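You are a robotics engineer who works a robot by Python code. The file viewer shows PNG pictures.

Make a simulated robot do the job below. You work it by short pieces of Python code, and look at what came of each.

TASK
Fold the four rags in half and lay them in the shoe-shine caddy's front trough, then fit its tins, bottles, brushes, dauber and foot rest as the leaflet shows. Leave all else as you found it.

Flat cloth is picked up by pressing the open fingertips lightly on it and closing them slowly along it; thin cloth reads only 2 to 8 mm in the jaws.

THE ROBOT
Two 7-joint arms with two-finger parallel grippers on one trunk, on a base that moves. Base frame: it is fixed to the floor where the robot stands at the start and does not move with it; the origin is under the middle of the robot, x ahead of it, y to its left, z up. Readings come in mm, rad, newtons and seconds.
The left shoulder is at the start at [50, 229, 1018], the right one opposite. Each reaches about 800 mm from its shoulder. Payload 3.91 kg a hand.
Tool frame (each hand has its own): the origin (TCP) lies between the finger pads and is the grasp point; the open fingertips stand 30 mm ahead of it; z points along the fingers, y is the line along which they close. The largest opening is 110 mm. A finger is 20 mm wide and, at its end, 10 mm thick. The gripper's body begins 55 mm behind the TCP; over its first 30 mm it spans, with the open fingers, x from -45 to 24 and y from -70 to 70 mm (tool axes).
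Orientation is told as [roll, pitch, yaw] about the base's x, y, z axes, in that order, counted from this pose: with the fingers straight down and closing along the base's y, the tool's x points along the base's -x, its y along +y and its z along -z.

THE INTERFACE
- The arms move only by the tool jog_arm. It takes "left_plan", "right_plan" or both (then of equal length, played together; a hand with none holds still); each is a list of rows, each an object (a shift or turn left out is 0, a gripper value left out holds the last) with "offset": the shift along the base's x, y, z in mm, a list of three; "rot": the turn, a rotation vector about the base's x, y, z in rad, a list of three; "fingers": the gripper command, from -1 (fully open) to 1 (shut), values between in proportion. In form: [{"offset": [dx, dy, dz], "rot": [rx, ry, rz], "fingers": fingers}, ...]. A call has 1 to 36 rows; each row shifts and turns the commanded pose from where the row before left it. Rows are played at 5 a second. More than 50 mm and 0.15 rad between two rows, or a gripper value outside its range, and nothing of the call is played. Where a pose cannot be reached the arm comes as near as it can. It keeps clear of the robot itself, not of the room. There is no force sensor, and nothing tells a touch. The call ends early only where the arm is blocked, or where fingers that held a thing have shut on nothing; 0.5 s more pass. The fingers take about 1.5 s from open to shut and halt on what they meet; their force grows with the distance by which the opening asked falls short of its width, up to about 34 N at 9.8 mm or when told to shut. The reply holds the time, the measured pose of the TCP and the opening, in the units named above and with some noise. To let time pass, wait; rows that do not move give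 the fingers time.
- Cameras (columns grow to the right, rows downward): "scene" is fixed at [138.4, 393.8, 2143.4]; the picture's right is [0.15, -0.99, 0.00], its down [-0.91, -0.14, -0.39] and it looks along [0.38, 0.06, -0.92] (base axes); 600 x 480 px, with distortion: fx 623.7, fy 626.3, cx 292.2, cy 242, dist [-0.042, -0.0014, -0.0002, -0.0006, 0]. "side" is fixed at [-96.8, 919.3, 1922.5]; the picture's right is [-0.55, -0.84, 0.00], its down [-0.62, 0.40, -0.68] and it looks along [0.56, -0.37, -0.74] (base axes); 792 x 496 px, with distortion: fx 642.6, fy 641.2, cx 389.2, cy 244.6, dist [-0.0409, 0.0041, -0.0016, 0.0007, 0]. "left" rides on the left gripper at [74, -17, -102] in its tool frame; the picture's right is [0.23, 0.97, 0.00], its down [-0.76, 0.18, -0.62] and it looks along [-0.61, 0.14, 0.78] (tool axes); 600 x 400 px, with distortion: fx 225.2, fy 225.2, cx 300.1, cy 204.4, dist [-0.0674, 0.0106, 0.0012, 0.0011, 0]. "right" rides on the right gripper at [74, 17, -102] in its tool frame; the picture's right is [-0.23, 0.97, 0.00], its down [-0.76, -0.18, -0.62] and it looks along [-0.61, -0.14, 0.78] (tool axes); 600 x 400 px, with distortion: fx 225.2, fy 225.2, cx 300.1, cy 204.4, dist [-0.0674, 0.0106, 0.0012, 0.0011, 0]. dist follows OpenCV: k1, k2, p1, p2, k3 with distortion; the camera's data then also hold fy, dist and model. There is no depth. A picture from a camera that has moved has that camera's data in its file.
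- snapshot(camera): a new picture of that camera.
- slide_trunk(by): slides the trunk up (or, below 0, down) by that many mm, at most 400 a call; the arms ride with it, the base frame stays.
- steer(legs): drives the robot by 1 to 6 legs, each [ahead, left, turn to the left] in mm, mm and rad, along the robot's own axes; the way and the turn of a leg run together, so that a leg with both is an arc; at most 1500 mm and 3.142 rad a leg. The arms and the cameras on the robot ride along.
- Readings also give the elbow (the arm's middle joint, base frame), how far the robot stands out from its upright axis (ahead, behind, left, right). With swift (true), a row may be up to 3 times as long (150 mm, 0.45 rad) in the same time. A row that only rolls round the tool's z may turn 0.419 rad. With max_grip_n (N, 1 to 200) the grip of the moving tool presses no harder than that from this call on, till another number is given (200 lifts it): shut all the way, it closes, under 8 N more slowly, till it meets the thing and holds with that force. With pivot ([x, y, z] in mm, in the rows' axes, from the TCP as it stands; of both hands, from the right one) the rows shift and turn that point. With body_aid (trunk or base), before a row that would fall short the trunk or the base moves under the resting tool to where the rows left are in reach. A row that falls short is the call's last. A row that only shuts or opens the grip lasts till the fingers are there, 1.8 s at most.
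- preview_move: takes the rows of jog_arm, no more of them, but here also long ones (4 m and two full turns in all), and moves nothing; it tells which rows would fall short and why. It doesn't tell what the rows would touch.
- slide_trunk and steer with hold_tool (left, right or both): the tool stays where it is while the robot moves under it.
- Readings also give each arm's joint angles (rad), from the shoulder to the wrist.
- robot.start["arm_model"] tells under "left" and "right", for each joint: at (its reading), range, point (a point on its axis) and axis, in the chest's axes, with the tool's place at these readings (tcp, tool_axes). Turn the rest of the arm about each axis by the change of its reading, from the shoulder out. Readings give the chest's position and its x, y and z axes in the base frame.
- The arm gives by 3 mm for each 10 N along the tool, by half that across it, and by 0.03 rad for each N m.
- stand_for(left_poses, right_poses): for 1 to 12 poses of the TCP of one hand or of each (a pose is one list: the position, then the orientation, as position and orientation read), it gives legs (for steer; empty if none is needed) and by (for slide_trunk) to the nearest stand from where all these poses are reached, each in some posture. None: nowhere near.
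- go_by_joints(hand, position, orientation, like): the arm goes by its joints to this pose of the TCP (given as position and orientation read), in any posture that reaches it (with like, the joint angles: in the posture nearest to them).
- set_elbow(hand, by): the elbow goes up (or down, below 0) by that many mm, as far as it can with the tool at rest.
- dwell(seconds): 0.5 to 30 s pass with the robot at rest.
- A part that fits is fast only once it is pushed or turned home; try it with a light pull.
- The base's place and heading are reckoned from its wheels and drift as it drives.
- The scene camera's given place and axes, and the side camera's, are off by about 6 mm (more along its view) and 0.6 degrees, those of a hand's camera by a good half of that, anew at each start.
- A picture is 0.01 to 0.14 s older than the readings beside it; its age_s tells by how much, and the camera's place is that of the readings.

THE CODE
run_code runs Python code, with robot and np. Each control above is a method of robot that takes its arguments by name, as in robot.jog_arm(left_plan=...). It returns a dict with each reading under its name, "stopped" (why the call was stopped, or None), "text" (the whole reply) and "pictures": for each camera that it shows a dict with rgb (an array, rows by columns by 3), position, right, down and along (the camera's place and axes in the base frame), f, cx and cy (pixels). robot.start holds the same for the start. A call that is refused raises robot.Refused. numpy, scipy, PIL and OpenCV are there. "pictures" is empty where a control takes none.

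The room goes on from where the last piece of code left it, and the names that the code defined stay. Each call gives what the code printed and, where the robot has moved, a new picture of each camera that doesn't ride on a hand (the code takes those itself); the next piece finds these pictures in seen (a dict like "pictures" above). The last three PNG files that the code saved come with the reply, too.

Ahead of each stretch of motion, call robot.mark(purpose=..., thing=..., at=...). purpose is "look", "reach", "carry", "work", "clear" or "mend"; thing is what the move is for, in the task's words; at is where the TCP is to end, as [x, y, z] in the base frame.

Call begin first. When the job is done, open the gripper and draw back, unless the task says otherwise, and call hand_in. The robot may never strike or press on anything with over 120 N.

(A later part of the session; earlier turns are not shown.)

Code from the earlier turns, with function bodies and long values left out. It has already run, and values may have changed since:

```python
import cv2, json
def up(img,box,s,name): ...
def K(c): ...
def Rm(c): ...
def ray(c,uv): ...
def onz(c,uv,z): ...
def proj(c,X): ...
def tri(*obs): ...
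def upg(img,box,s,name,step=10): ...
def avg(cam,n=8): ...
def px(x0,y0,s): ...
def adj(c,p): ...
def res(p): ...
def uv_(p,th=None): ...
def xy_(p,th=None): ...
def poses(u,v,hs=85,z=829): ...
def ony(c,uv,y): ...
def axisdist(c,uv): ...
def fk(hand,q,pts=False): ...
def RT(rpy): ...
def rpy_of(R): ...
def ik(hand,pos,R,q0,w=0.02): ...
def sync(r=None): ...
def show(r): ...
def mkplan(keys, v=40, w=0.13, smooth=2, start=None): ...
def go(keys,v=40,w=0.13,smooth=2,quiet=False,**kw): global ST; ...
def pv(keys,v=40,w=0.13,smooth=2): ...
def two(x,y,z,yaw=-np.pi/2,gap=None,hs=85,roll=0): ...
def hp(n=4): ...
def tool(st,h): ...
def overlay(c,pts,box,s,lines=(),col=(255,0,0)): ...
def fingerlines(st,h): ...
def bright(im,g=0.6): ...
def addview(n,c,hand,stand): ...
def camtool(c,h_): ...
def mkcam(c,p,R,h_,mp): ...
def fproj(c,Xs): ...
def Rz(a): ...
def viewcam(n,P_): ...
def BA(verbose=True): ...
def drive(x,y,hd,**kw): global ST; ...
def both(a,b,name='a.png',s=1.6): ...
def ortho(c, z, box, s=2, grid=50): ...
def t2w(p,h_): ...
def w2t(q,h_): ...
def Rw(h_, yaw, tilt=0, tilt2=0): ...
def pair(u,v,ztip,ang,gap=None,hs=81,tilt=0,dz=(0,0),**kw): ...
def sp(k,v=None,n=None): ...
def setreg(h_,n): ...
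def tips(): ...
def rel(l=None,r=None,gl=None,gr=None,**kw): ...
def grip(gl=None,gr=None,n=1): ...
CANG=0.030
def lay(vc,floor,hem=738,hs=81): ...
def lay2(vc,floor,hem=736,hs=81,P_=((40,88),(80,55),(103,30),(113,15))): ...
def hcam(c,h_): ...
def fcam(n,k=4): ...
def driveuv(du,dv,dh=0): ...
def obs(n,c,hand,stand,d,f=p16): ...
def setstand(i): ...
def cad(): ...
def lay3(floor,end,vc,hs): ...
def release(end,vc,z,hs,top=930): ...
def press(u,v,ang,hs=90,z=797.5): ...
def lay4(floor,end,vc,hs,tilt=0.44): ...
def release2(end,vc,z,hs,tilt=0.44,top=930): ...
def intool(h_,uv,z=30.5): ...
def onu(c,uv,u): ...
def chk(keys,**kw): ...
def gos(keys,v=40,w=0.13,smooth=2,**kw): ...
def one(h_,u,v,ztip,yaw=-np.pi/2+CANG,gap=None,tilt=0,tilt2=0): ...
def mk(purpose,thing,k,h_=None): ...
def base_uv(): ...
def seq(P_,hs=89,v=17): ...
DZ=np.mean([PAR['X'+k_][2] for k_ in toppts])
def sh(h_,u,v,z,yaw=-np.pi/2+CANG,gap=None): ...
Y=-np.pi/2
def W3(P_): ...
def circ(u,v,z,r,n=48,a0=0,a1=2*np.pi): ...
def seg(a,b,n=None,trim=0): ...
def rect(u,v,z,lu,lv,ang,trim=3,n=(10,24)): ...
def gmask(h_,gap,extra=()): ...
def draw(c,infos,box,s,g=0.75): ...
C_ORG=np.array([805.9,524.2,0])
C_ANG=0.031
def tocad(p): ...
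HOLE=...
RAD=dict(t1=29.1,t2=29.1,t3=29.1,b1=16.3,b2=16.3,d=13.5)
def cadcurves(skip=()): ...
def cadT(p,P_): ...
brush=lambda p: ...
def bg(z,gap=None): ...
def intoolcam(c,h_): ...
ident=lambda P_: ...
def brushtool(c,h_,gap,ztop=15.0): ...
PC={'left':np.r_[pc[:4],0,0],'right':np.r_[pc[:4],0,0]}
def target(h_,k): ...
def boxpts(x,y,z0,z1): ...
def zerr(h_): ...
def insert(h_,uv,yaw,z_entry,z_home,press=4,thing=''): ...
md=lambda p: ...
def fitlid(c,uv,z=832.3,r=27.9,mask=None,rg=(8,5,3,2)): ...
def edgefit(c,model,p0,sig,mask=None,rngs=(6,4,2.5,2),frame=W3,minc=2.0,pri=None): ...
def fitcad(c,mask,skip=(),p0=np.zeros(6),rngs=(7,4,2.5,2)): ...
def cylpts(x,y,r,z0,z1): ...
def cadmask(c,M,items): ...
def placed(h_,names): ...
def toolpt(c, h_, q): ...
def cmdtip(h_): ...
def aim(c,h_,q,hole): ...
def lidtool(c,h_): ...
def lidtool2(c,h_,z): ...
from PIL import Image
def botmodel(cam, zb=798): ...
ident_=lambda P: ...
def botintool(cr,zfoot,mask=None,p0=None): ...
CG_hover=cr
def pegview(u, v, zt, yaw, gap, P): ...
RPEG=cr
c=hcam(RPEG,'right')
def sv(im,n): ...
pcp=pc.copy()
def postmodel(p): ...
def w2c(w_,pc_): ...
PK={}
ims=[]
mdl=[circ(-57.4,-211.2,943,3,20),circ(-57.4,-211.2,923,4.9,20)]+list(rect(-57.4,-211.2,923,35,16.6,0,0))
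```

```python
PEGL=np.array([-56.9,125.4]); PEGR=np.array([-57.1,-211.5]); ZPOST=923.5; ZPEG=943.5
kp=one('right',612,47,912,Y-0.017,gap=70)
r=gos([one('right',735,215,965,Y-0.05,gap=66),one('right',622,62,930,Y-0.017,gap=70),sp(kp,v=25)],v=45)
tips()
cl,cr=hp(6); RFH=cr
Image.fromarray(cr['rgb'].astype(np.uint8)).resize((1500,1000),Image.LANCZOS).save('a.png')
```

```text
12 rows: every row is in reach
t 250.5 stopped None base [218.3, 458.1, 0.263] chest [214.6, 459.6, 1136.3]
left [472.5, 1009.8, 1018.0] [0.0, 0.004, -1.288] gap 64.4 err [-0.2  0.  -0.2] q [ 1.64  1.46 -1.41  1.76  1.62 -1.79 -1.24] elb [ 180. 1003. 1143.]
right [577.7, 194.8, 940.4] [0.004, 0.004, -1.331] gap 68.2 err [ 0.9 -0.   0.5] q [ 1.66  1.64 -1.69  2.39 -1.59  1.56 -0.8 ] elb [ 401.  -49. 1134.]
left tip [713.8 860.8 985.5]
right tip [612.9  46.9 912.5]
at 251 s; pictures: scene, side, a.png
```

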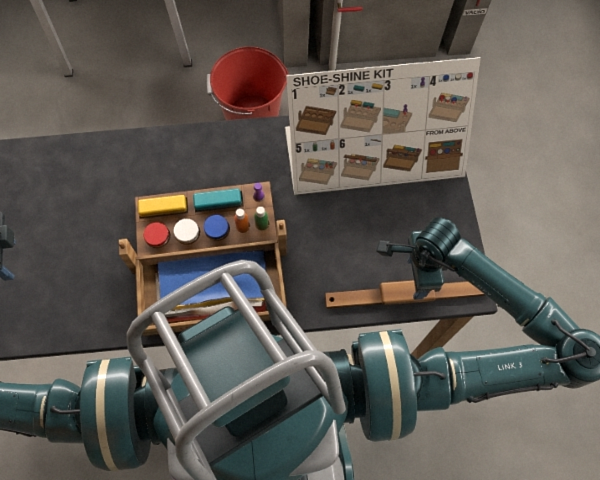

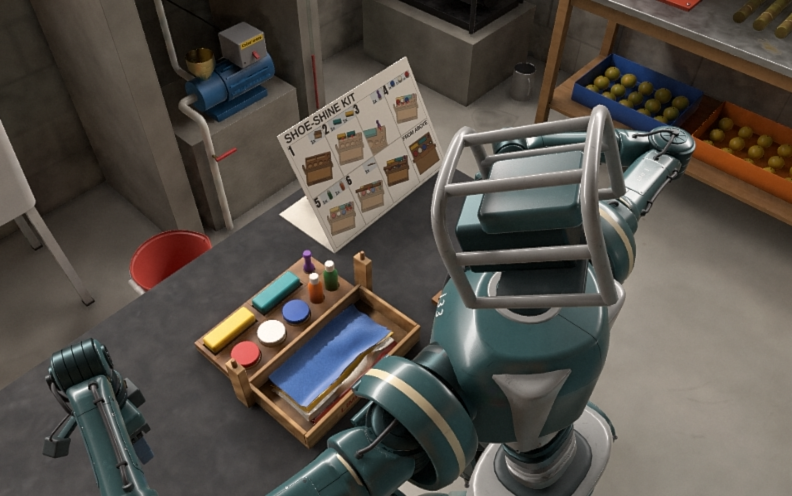

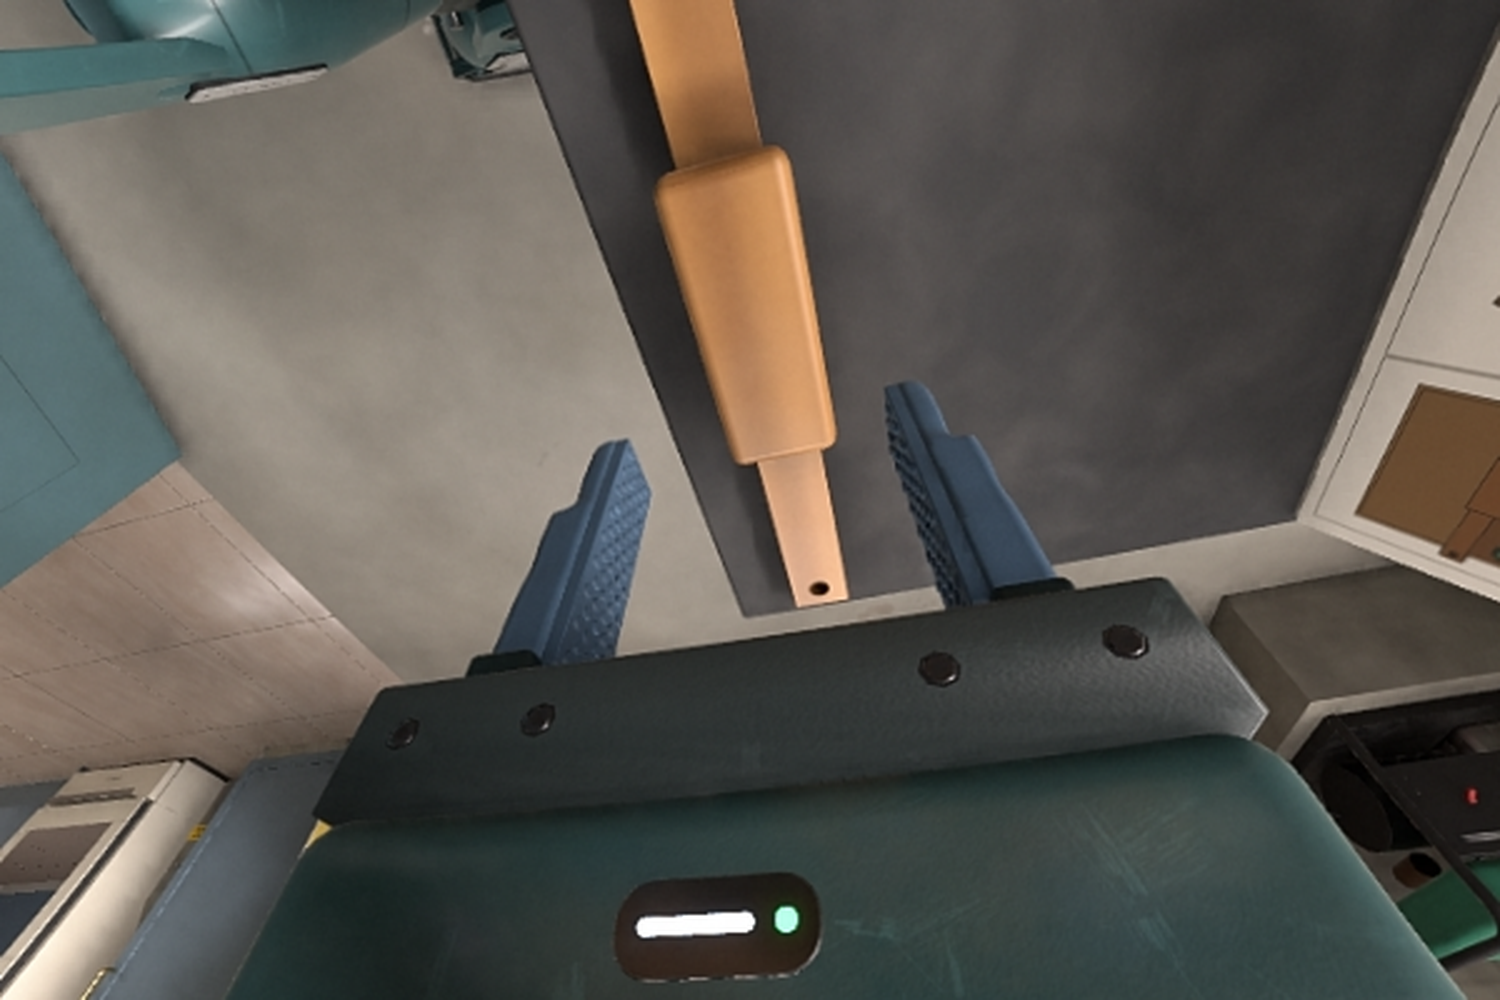

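```python
c=hcam(RFH,'right'); print(uv_(c['position']),toolpt(c,'right',[0,0,30]))
def frT(p,P_):
    return np.atleast_2d(P_)@Rz(p[2]).T+[p[0],p[1],0]
def frmodel(p):
    cu,cv,an,w,zt,pw,pl,L,rh=p; zp=ZP_
    cs=[seg((s*w,66,zt),(s*w,150,zt),24) for s in (-1,1)]+[seg((s*w,-80,zt),(s*w,-L+4,zt),24) for s in (-1,1)]
    cs+=[seg((-w+2,-L,zt),(w-2,-L,zt),10),circ(0,-168.45,zt,rh,20)]
    cs+=[seg((s*pw,-pl+6,zp-4),(s*pw,pl-6,zp-4),24) for s in (-1,1)]
    cs+=[seg((-pw+6,-pl+1.4,zp-1.2),(pw-6,-pl+1.4,zp-1.2),10),seg((-13,pl,zt+4),(13,pl,zt+4),10)]
    return [frT(p,a_) for a_ in cs]
ZP_=833
pf,inf=edgefit(c,frmodel,[613,46,-0.017,16,812,22.5,57,182,5.5],[6,6,.02,2,0.5,2,3,4,1],gmask('right',68),(6,4,2.5,1.5),minc=1.5)
print(pf,inf['n'],inf['med'])
sv(draw(c,[inf],(220,0,380,250),5),'a.png')
c2=hcam(CG_hover,'right')
upg(bright(CG_hover['rgb'],0.8),(0,80,240,270),5,'b.png')
```

```text
[ 630.14960804  127.67345514 1045.78284128] [612.35551354  47.83159008 912.80704293]
[611.78765517  46.91162051  -0.01772116  16.17176283 811.45951041  24.02070403  57.60396722 180.57137036   5.13055453] 168 0.1
at 251 s; pictures: a.png, b.png
```

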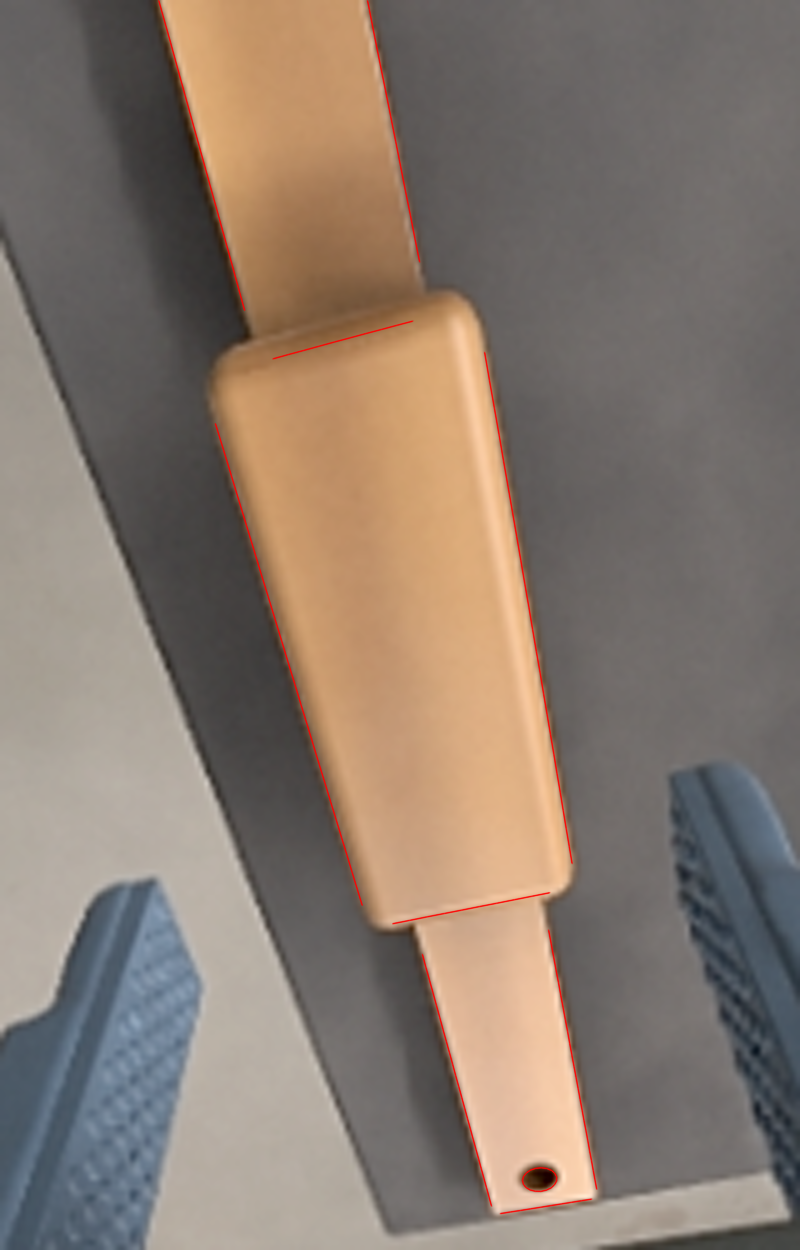

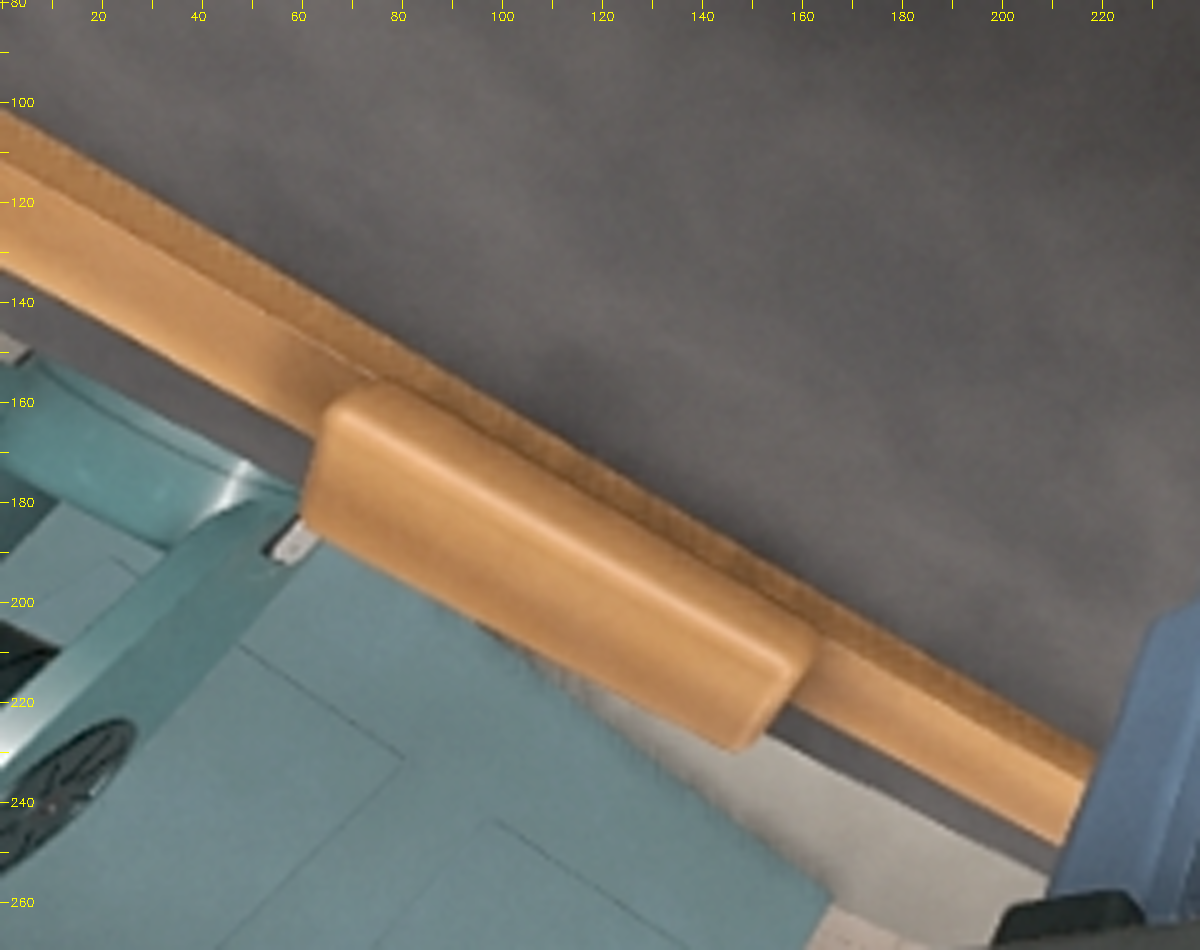

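```python
from scipy.spatial import ConvexHull
def rbox_sil(cam,ctr,half,rr,an,n=200):
    # silhouette of a rounded box seen from cam (table frame)
    R=Rz(an); e=(cam-ctr)@R; d=-e/np.linalg.norm(e); a1=np.cross(d,[0,1,0.]); a1/=np.linalg.norm(a1); a2=np.cross(d,a1)
    Cs=np.array([(sx,sy,sz) for sx in(-1,1) for sy in(-1,1) for sz in(-1,1)])*(np.array(half)-rr)
    pts=[]
    for C_ in Cs:
        w=C_-e; D=np.linalg.norm(w); w/=D; b1=np.cross(w,[0,1,0.]); b1/=np.linalg.norm(b1); b2=np.cross(w,b1); t=np.linspace(0,2*np.pi,48,endpoint=False)
        pts.append(C_+rr*(np.cos(t)[:,None]*b1+np.sin(t)[:,None]*b2))
    pts=np.vstack(pts); X=pts-e; q=np.c_[X@a1,X@a2]/(X@d)[:,None]; h=ConvexHull(q).vertices; P_=pts[h]; q=q[h]
    qc=q.mean(0); ang=np.arctan2(*(q-qc).T[::-1]); i0=np.argmin(ang); P_=np.roll(P_,-i0,0); P_=np.vstack([P_,P_[:1]])
    # resample by fixed directions
    out=[]; q=np.roll(q,-i0,0); q=np.vstack([q,q[:1]]); s=np.r_[0,np.cumsum(np.linalg.norm(np.diff(q,axis=0),axis=1))]; ss=np.linspace(0,s[-1],n)
    return np.c_[[np.interp(ss,s,P_[:,i]) for i in range(3)]].T@R.T+ctr
cam2=uv_(c2['position']); print(cam2)
def m2(p):
    cu,cv,an,zt,zp,pl,rr=p; w=16.15
    cs=[frT(p,a_) for a_ in [seg((w,130,798),(w,-130,798),50),seg((w,66,zt),(w,130,zt),12),seg((w,-70,zt),(w,-130,zt),12),seg((-w,66,zt),(-w,130,zt),12),seg((-w,-80,zt),(-w,-130,zt),12)]]
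    return cs+[rbox_sil(cam2,np.array([cu,cv,(zt+zp)/2]),(24,pl,(zp-zt)/2),rr,an,120)]
p2,inf2=edgefit(c2,m2,[611.8,46.9,-0.0177,811.5,831,58,4.5],[3,3,.01,3,4,3,1.5],gmask('right',56),(4,2.5,1.5,1.5),minc=1.0)
print(p2,inf2['n'],inf2['med'])
sv(draw(c2,[inf2],(0,80,240,270),5),'b.png')
c3=hcam(RPEG,'right')
def m3(p):
    cu,cv,an,zt,L,rh=p; w=16.15
    return [frT(p,a_) for a_ in [circ(0,168.45,zt,rh,20),seg((-w,L-2,zt),(-w,L-45,zt),10),seg((-w+2,L,798),(w-2,L,798),10),seg((w,L-2,798),(w,L-30,798),10)]]
p3,inf3=edgefit(c3,m3,[611.8,46.9,-0.0177,811.5,181,5.2],[4,4,.002,0.3,3,.5],gmask('right',62),(4,2.5,1.5,1.5),minc=1.0)
print(p3,inf3['n'],inf3['med']); sv(draw(c3,[inf3],(195,170,255,220),12),'a.png')
```

```text
[ 903.61014788  -24.03855409 1048.22929555]
[613.94801776  45.93401716  -0.03008811 811.27152332 835.19136874  59.90586283   9.90279129] 215 0.12
[613.02627868  45.60013306  -0.01774078 811.46815394 175.0404923    5.2740171 ] 25 0.08
at 251 s; pictures: b.png, a.png
```

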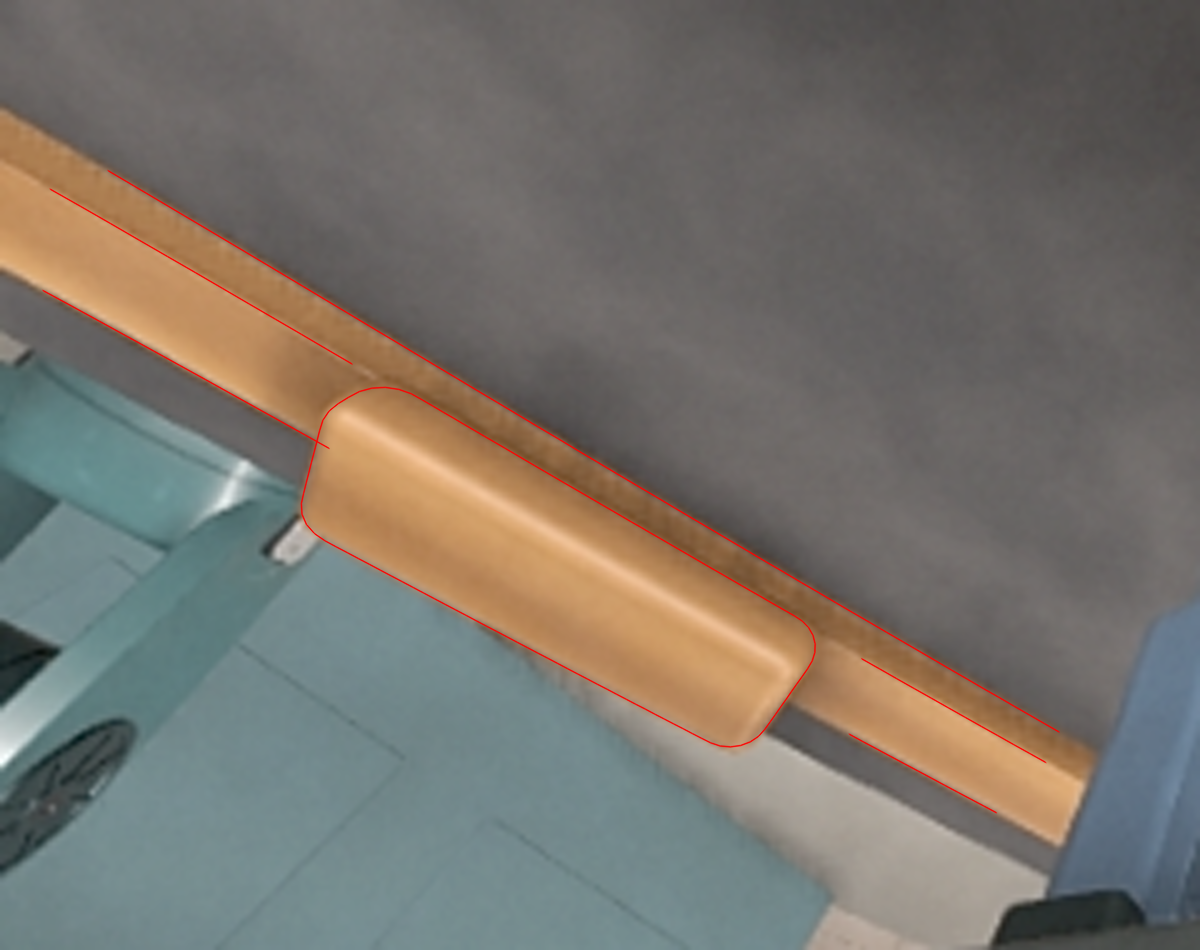

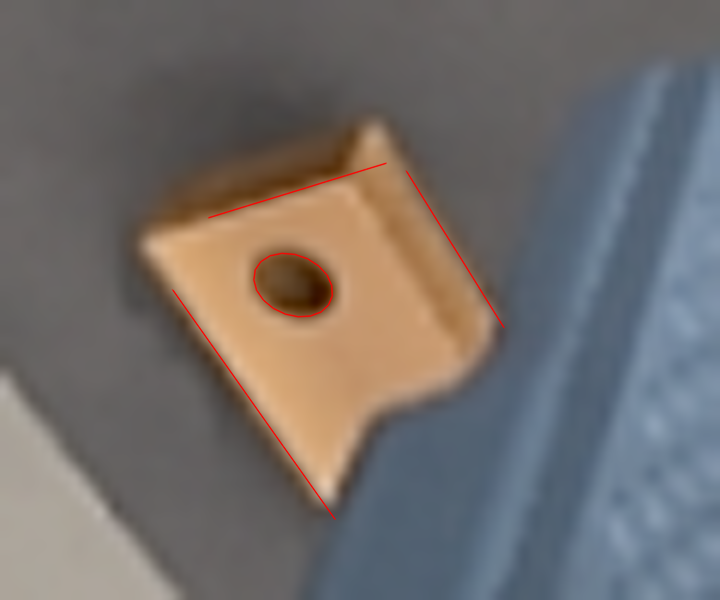

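```python
cam1=uv_(c['position'])
def m1(p):
    cu,cv,an,zp,pl,pw,rr=p; w=16.15; zt=811.4; L=180.8
    cs=[seg((s*w,66,zt),(s*w,150,zt),24) for s in (-1,1)]+[seg((s*w,-80,zt),(s*w,-L+4,zt),24) for s in (-1,1)]+[circ(0,-168.45,zt,5.2,20)]
    return [frT(p,a_) for a_ in cs]+[rbox_sil(cam1,np.array([cu,cv,(zt+zp)/2]),(pw,pl,(zp-zt)/2),rr,an,160)]
p1,inf1=edgefit(c,m1,[611.8,46.9,-0.0177,832,59.5,24,5.5],[3,3,.01,3,3,1,1.5],gmask('right',68),(2.5,2,1.5,1.5),minc=1.5)
print(p1,inf1['n'],inf1['med']); sv(draw(c,[inf1],(220,0,380,250),5),'a.png')
# tool yaw as the camera sees it
xa=toolpt(c,'right',[100,0,0])-toolpt(c,'right',[0,0,0]); yaw_seen=np.arctan2(-xa[0],xa[1]); print('seen yaw',yaw_seen,xa)
YF=Y-0.017+(p1[2]-yaw_seen); print(YF-Y)
a=aim(c,'right',[0,0,30],np.array([p1[0],p1[1]-0.3,806.]))
k=one('right',a[0],a[1],a[2],YF,gap=64)
mk('reach','foot rest',k,'right')
gos([sp(one('right',a[0],a[1],a[2]+25,YF,gap=66),v=35),sp(k,v=14),grip(n=1)],smooth=1)
r=go([grip(gr=0)],max_grip_n=200)
tips()
cl,cr=hp(6); RFG=cr
up(cr['rgb'],(150,0,450,300),4,'b.png')
```

```text
[611.78715298  47.07598871  -0.01776    832.79886093  58.02756713  24.08353045   4.66416987] 247 0.12
seen yaw -0.020831784985198658 [ 2.08302771 99.97829663  0.03461877]
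-0.013928213785698418
correction [  -0.6   -1.1 -106.8]
7 rows: every row is in reach
t 252.1 stopped None base [218.3, 458.1, 0.263] chest [214.7, 459.7, 1136.3]
left [472.6, 1009.8, 1018.0] [-0.002, 0.004, -1.288] gap 64.4 err [-0.1  0.  -0.2] q [ 1.64  1.46 -1.41  1.76  1.62 -1.79 -1.24] elb [ 180. 1003. 1143.]
right [578.2, 194.3, 833.0] [0.002, -0.003, -1.332] gap 65.1 err [ 1.6  0.6 -0.1] q [ 1.41  1.55 -1.87  2.3  -1.89  1.24 -0.74] elb [ 424.  -42. 1126.]
t 253.3 stopped None base [218.3, 458.1, 0.263] chest [214.8, 459.7, 1136.3]
left [472.6, 1009.8, 1018.0] [-0.002, 0.004, -1.288] gap 64.4 err [-0.1  0.  -0.2] q [ 1.64  1.46 -1.41  1.76  1.62 -1.79 -1.24] elb [ 180. 1003. 1143.]
right [577.6, 194.2, 832.9] [0.0, -0.003, -1.332] gap 47.6 err [ 1.   0.5 -0.2] q [ 1.41  1.55 -1.86  2.3  -1.89  1.24 -0.74] elb [ 424.  -42. 1127.]
left tip [713.9 860.8 985.5]
right tip [612.6  46.1 805. ]
at 253 s; pictures: scene, side, a.png, b.png
```

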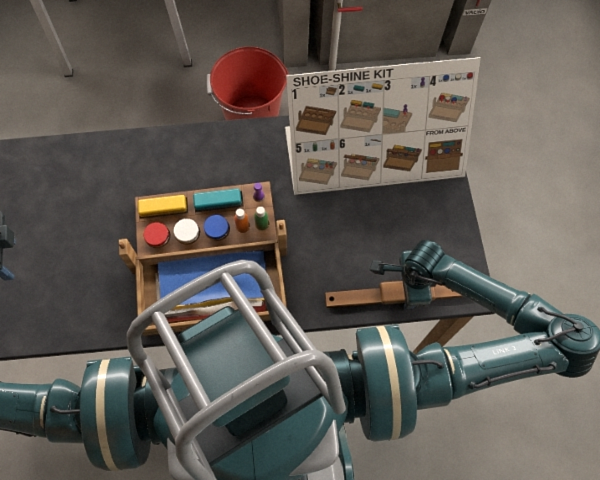

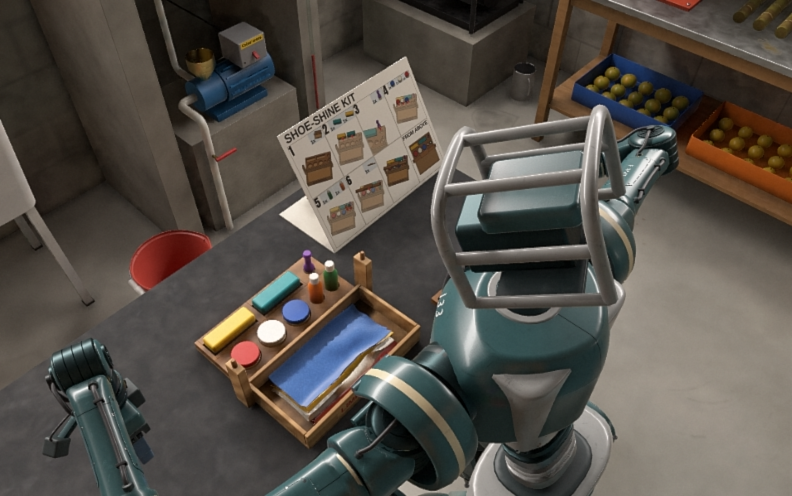

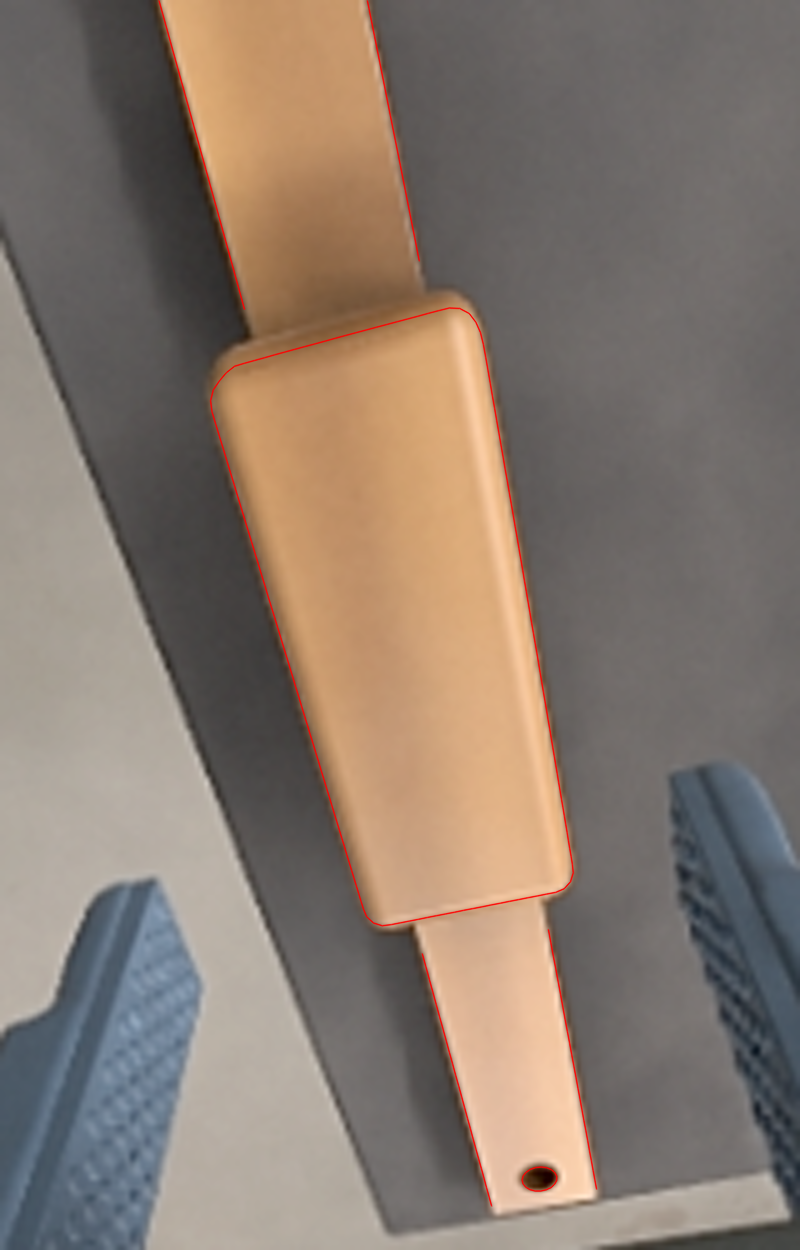

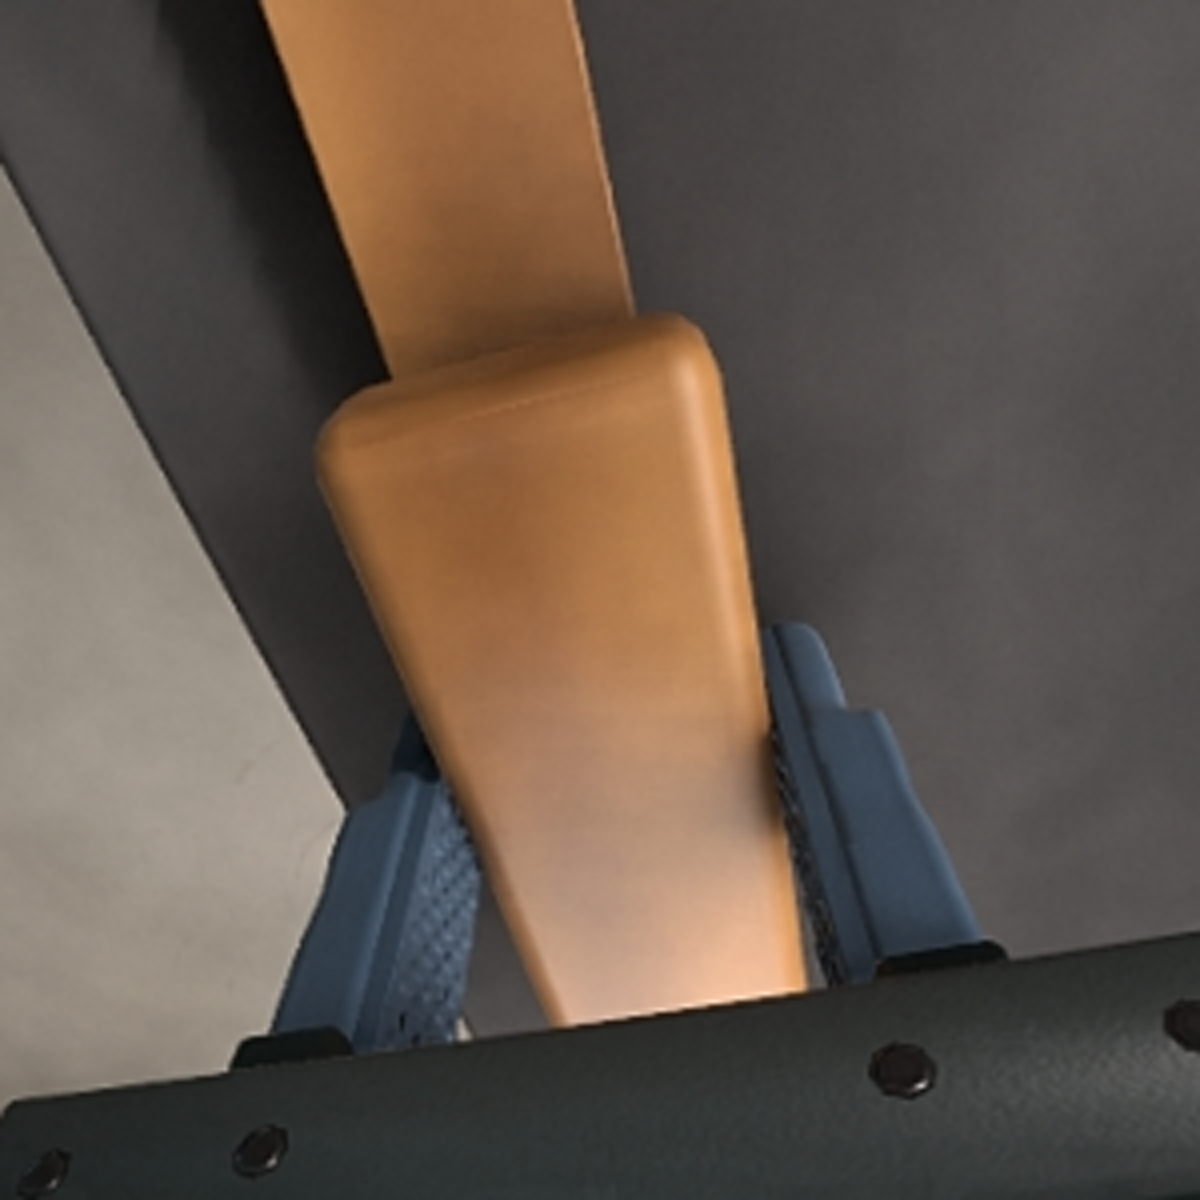

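```python
p1b,inf1=edgefit(c,m1,[611.8,47,-0.0177,830,60.3,24.2,5.0],[1,1,.003,1.5,.4,1,1.5],gmask('right',68),(1.2,1.0,1.0),minc=1.0)
print('hover',p1b,inf1['n'],inf1['med']); sv(draw(c,[inf1],(220,0,380,250),5),'a.png')
cg=hcam(RFG,'right'); camg=uv_(cg['position'])
def mg(p):
    cu,cv,an,zp,pl,pw,rr,w=p; zt=811.4
    cs=[seg((s*w,64,zt),(s*w,110,zt),30) for s in (-1,1)]
    return [frT(p,a_) for a_ in cs]+[rbox_sil(camg,np.array([cu,cv,(zt+zp)/2]),(pw,pl,(zp-zt)/2),rr,an,200)]
Mg=gmask('right',47.6)
pg,infg=edgefit(cg,mg,np.r_[p1b,16.15],[2,3,.01,1,.05,.5,.5,.3],Mg,(2.5,1.5,1.2),minc=1.0)
print('grip',pg,infg['n'],infg['med']); sv(draw(cg,[infg],(150,0,450,300),4),'b.png')
O=toolpt(cg,'right',[0,0,0]); Rt=np.c_[[toolpt(cg,'right',e)-O for e in np.eye(3)]].T
for nm,pp_ in (('hover',p1b),('grip',pg)):
    print(nm,[np.round((frT(pp_,np.array([[0,s*168.45,798.]]))[0]-O)@Rt,2) for s in (1,0,-1)])
```

```text
hover [611.6706979   47.68488593  -0.01755917 831.26554944  60.40789206  24.34492263   5.9231641 ] 249 0.15
grip [611.55938749  47.70201795  -0.01748435 833.57169798  60.40770968  24.60852585   6.1248121   16.41080858] 137 0.16
hover [array([168.89,  -0.86,  36.4 ]), array([ 0.44, -0.36, 37.28]), array([-168.  ,    0.13,   38.15])]
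grip [array([168.9 ,  -0.99,  36.4 ]), array([ 0.46, -0.48, 37.28]), array([-167.99,    0.03,   38.15])]
at 253 s; pictures: a.png, b.png
```

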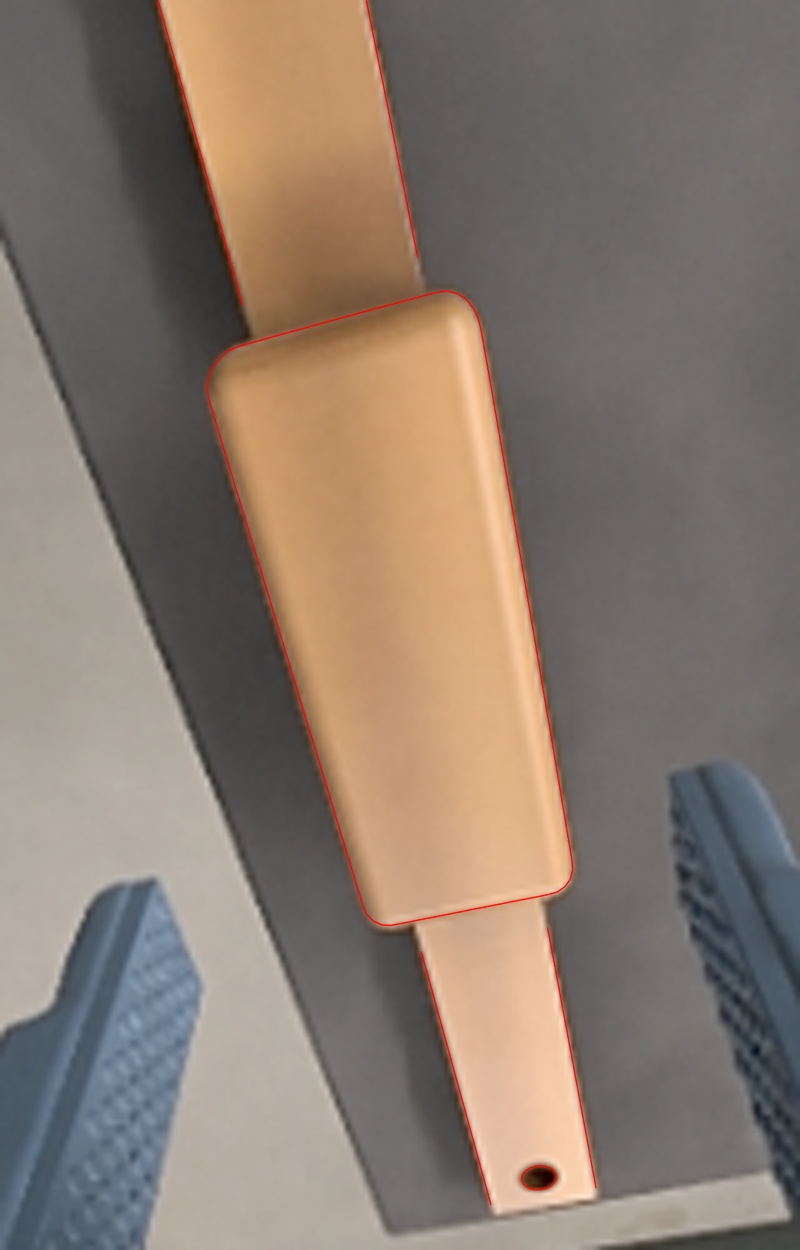

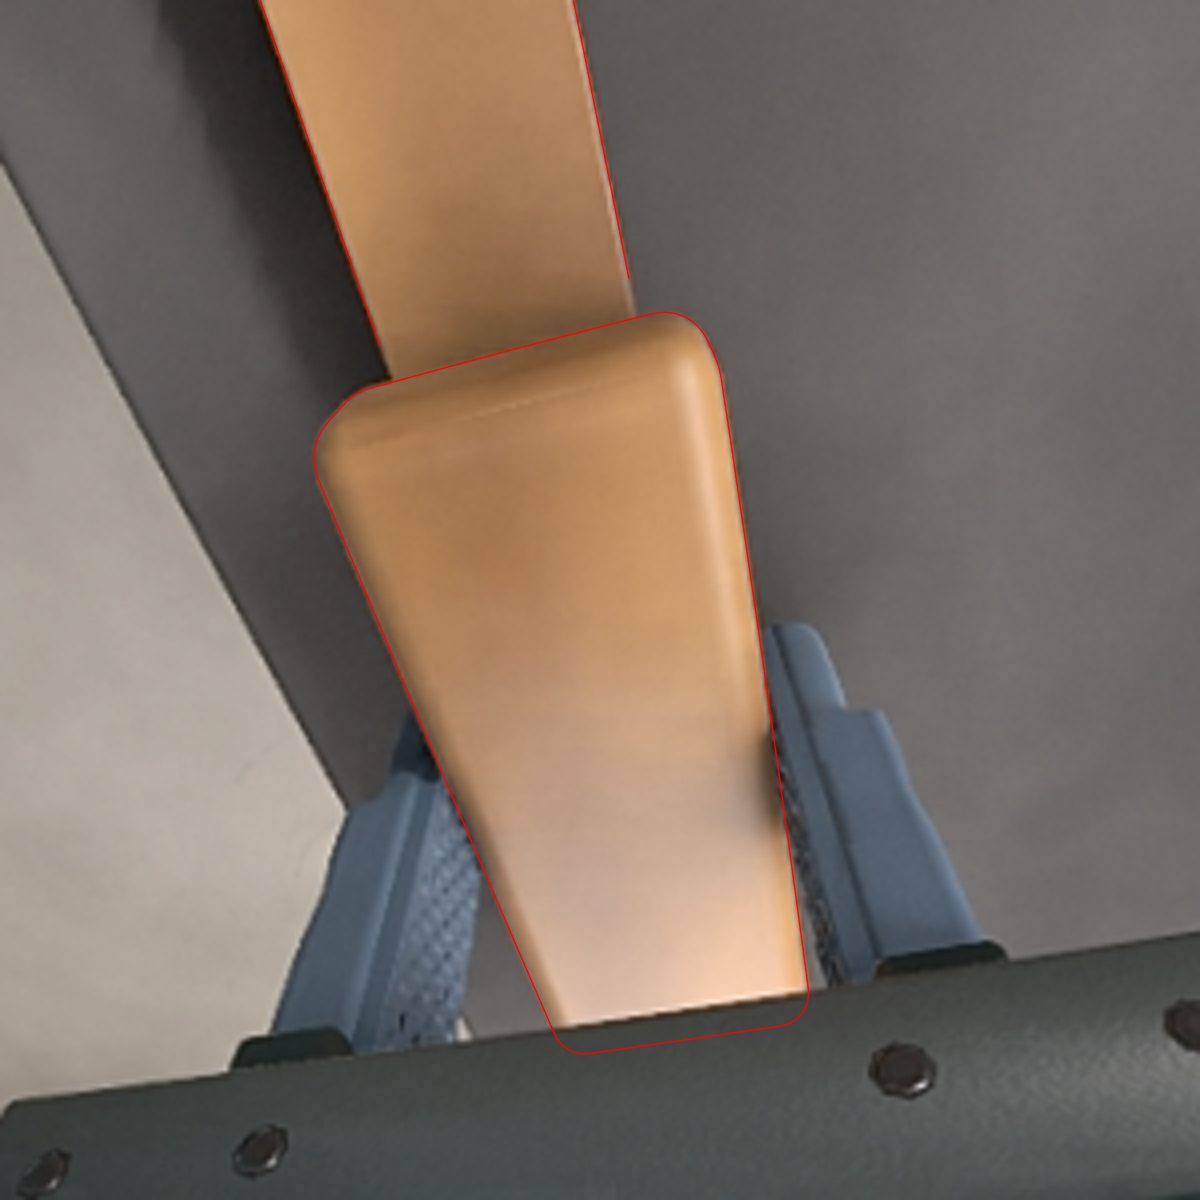

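```python
QF={s:(frT(pg,np.array([[0,s*168.45,798.]]))[0]-O)@Rt for s in (1,0,-1)}
pm=cadT(PC['right'],np.array([[*(PEGL+PEGR)/2,ZPEG]]))[0]; print(pm)
YD=Y+CANG+0.002
kh=one('right',pm[0]+0.3,pm[1]-1.2,959.5,YD)
mk('carry','foot rest',one('right',pm[0],pm[1],931,YD),'right')
gos([sp(one('right',a[0]+1,a[1],825,YF),v=12),sp(one('right',635,52,930,YF),v=35),sp(one('right',665,85,976,YF+0.01),v=35),one('right',735,380,978,YD),sp(one('right',pm[0],pm[1]-6,974,YD),v=25),sp(kh,v=9)],v=38)
tips()
cl,cr=hp(6); RFD=cr
sv(cv2.resize(cr['rgb'],None,fx=2.5,fy=2.5,interpolation=cv2.INTER_CUBIC),'a.png')
sv(cv2.resize(cl['rgb'],None,fx=2,fy=2,interpolation=cv2.INTER_CUBIC),'b.png')
```

```text
[747.60083646 481.27242979 943.66484584]
24 rows: every row is in reach
t 258.5 stopped None base [218.3, 458.1, 0.263] chest [214.8, 459.7, 1136.1]
left [472.7, 1009.8, 1017.9] [-0.002, 0.004, -1.288] gap 64.4 err [ 0.   0.  -0.3] q [ 1.54  1.45 -1.31  1.76  1.61 -1.8  -1.24] elb [ 180. 1004. 1139.]
right [600.8, 649.0, 986.7] [0.003, 0.0, -1.286] gap 47.6 err [ 1.   0.8 -0.7] q [ 1.74  0.   -1.64  1.43 -1.4   1.53 -0.18] elb [ 612.  349. 1186.]
left tip [714.  860.8 985.4]
right tip [749.2 480.6 958.8]
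at 259 s; pictures: scene, side, a.png, b.png
```

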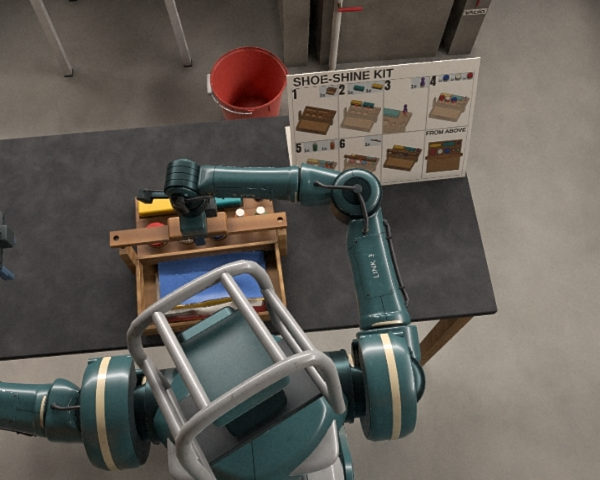

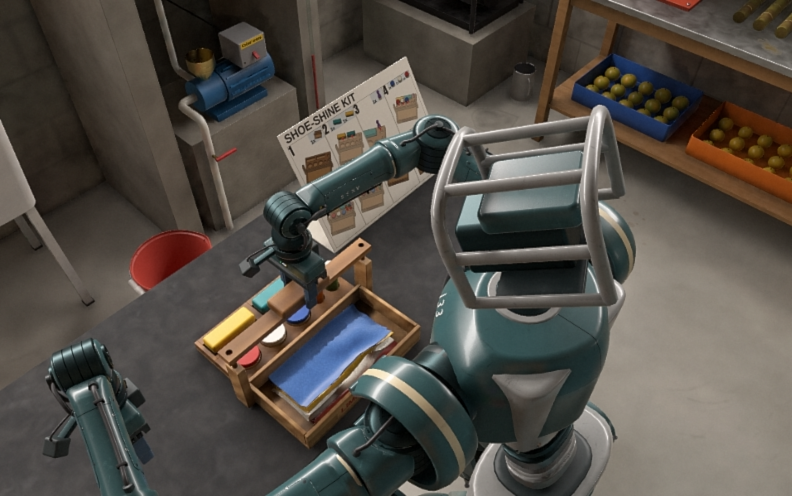

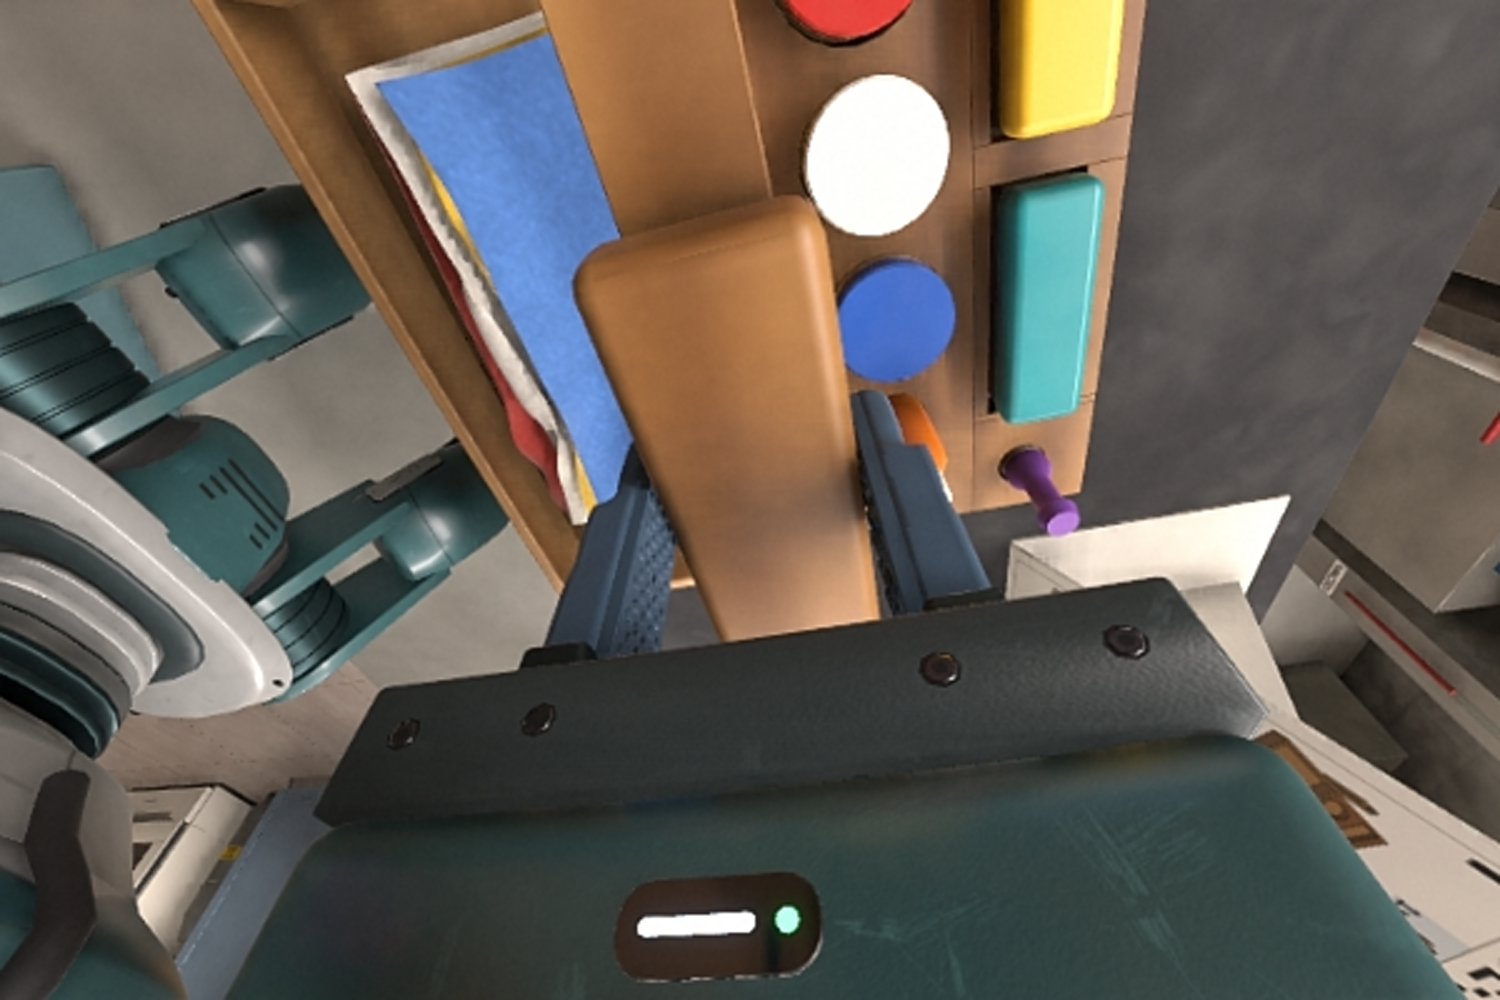

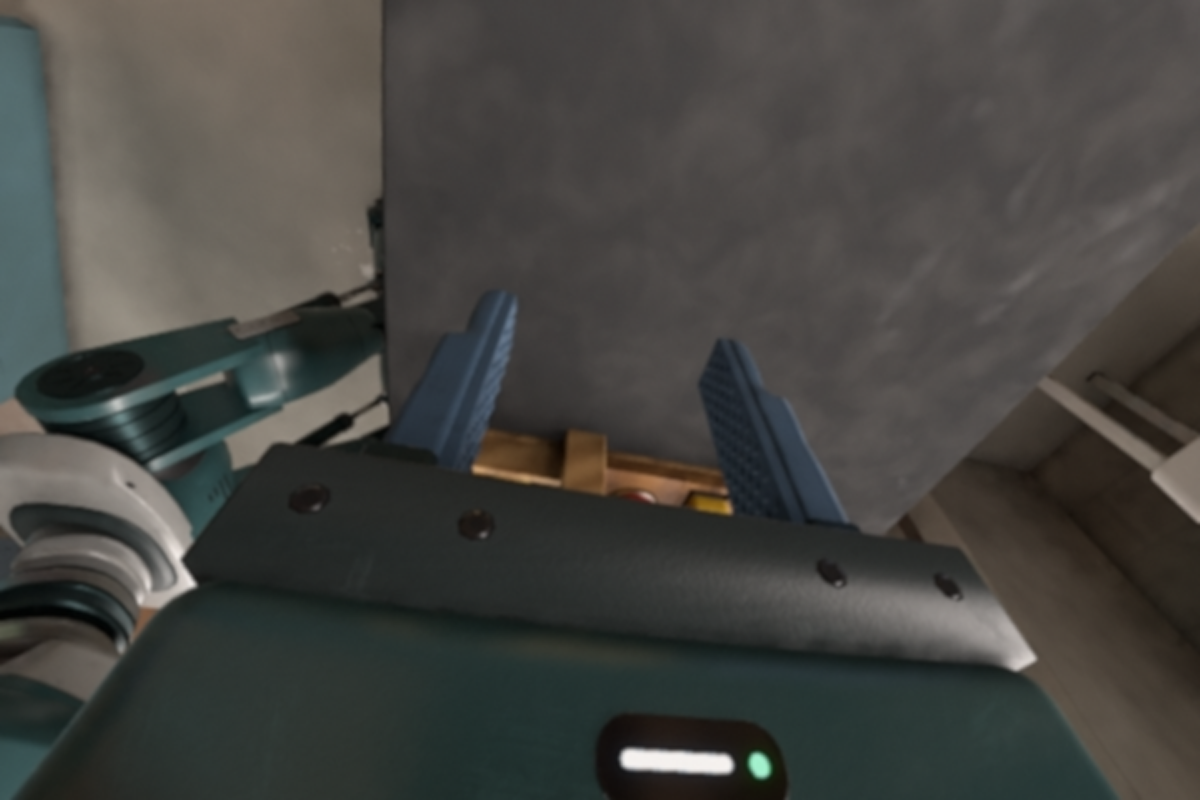

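```python
c=hcam(RFD,'right')
# bar in hand, now against at the pick
cg2=dict(cg); cg2['rgb']=RFD['rgb']
pg2,infg2=edgefit(cg2,mg,pg,[2,3,.01,.05,.05,.05,.05,.05],Mg,(2,1.5,1.2),minc=1.0); print(pg,'\n',pg2,infg2['n'],infg2['med'])
QF2={s:(frT(pg2,np.array([[0,s*168.45,798.]]))[0]-O)@Rt for s in (1,0,-1)}; print(QF2)
barT=[[(x,y,z) for x in (-60,61) for y in (-25.5,25) for z in (2,24)],[(x,y,z) for x in (55,110) for y in (-18,17) for z in (23,37)]]
M=gmask('right',47.6,barT)
M0=M.copy()
M=cadmask(c,M,placed('right',['t1','t2','t3','s1','s2','d','b1','b2']))
pc,inf=fitcad(c,M,p0=PC['right'],rngs=(4,2.5,2,1.5)); print(pc,inf['n'],inf['med'])
def cs2():
    out=[seg((107.1,60,DZ),(107.1,-202,DZ),60,2),seg((107.1,-203,DZ),(35,-203,DZ),20,2),circ(*HOLE['d'],DZ,RAD['d'],24)[6:20]]
    r1=rect(*HOLE['s1'],DZ,41,113.6,0,2); r2=rect(*HOLE['s2'],DZ,41,113.6,0,2)
    return out
sv(draw(c,[inf],(250,0,500,240),5),'a.png')
for s,P_ in ((1,PEGL),(-1,PEGR)):
    print(s,'peg',cadT(pc,np.array([[*P_,ZPEG]]))[0],'hole',toolpt(c,'right',QF2[s]))
```

```text
[611.55938749  47.70201795  -0.01748435 833.57169798  60.40770968  24.60852585   6.1248121   16.41080858] 
 [611.71320039  47.64604892  -0.01741646 833.5724004   60.40760879  24.59768694   6.12820375  16.43352891] 136 0.1
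{1: array([168.85125123,  -0.8443342 ,  36.40334835]), 0: array([ 0.4043273 , -0.32153222, 37.2768459 ]), -1: array([-168.04259662,    0.20126976,   38.15034344])}
[-0.84259723  1.10807384  0.32496163 -0.0005297   0.00028588  0.00012614] 47 0.14
1 peg [744.37858028 648.8820401  943.8679494 ] hole [743.51408987 650.17052748 952.22067324]
-1 peg [754.44252185 312.13234438 943.77040919] hole [753.22630039 313.4112636  951.52701861]
at 259 s; pictures: a.png
```

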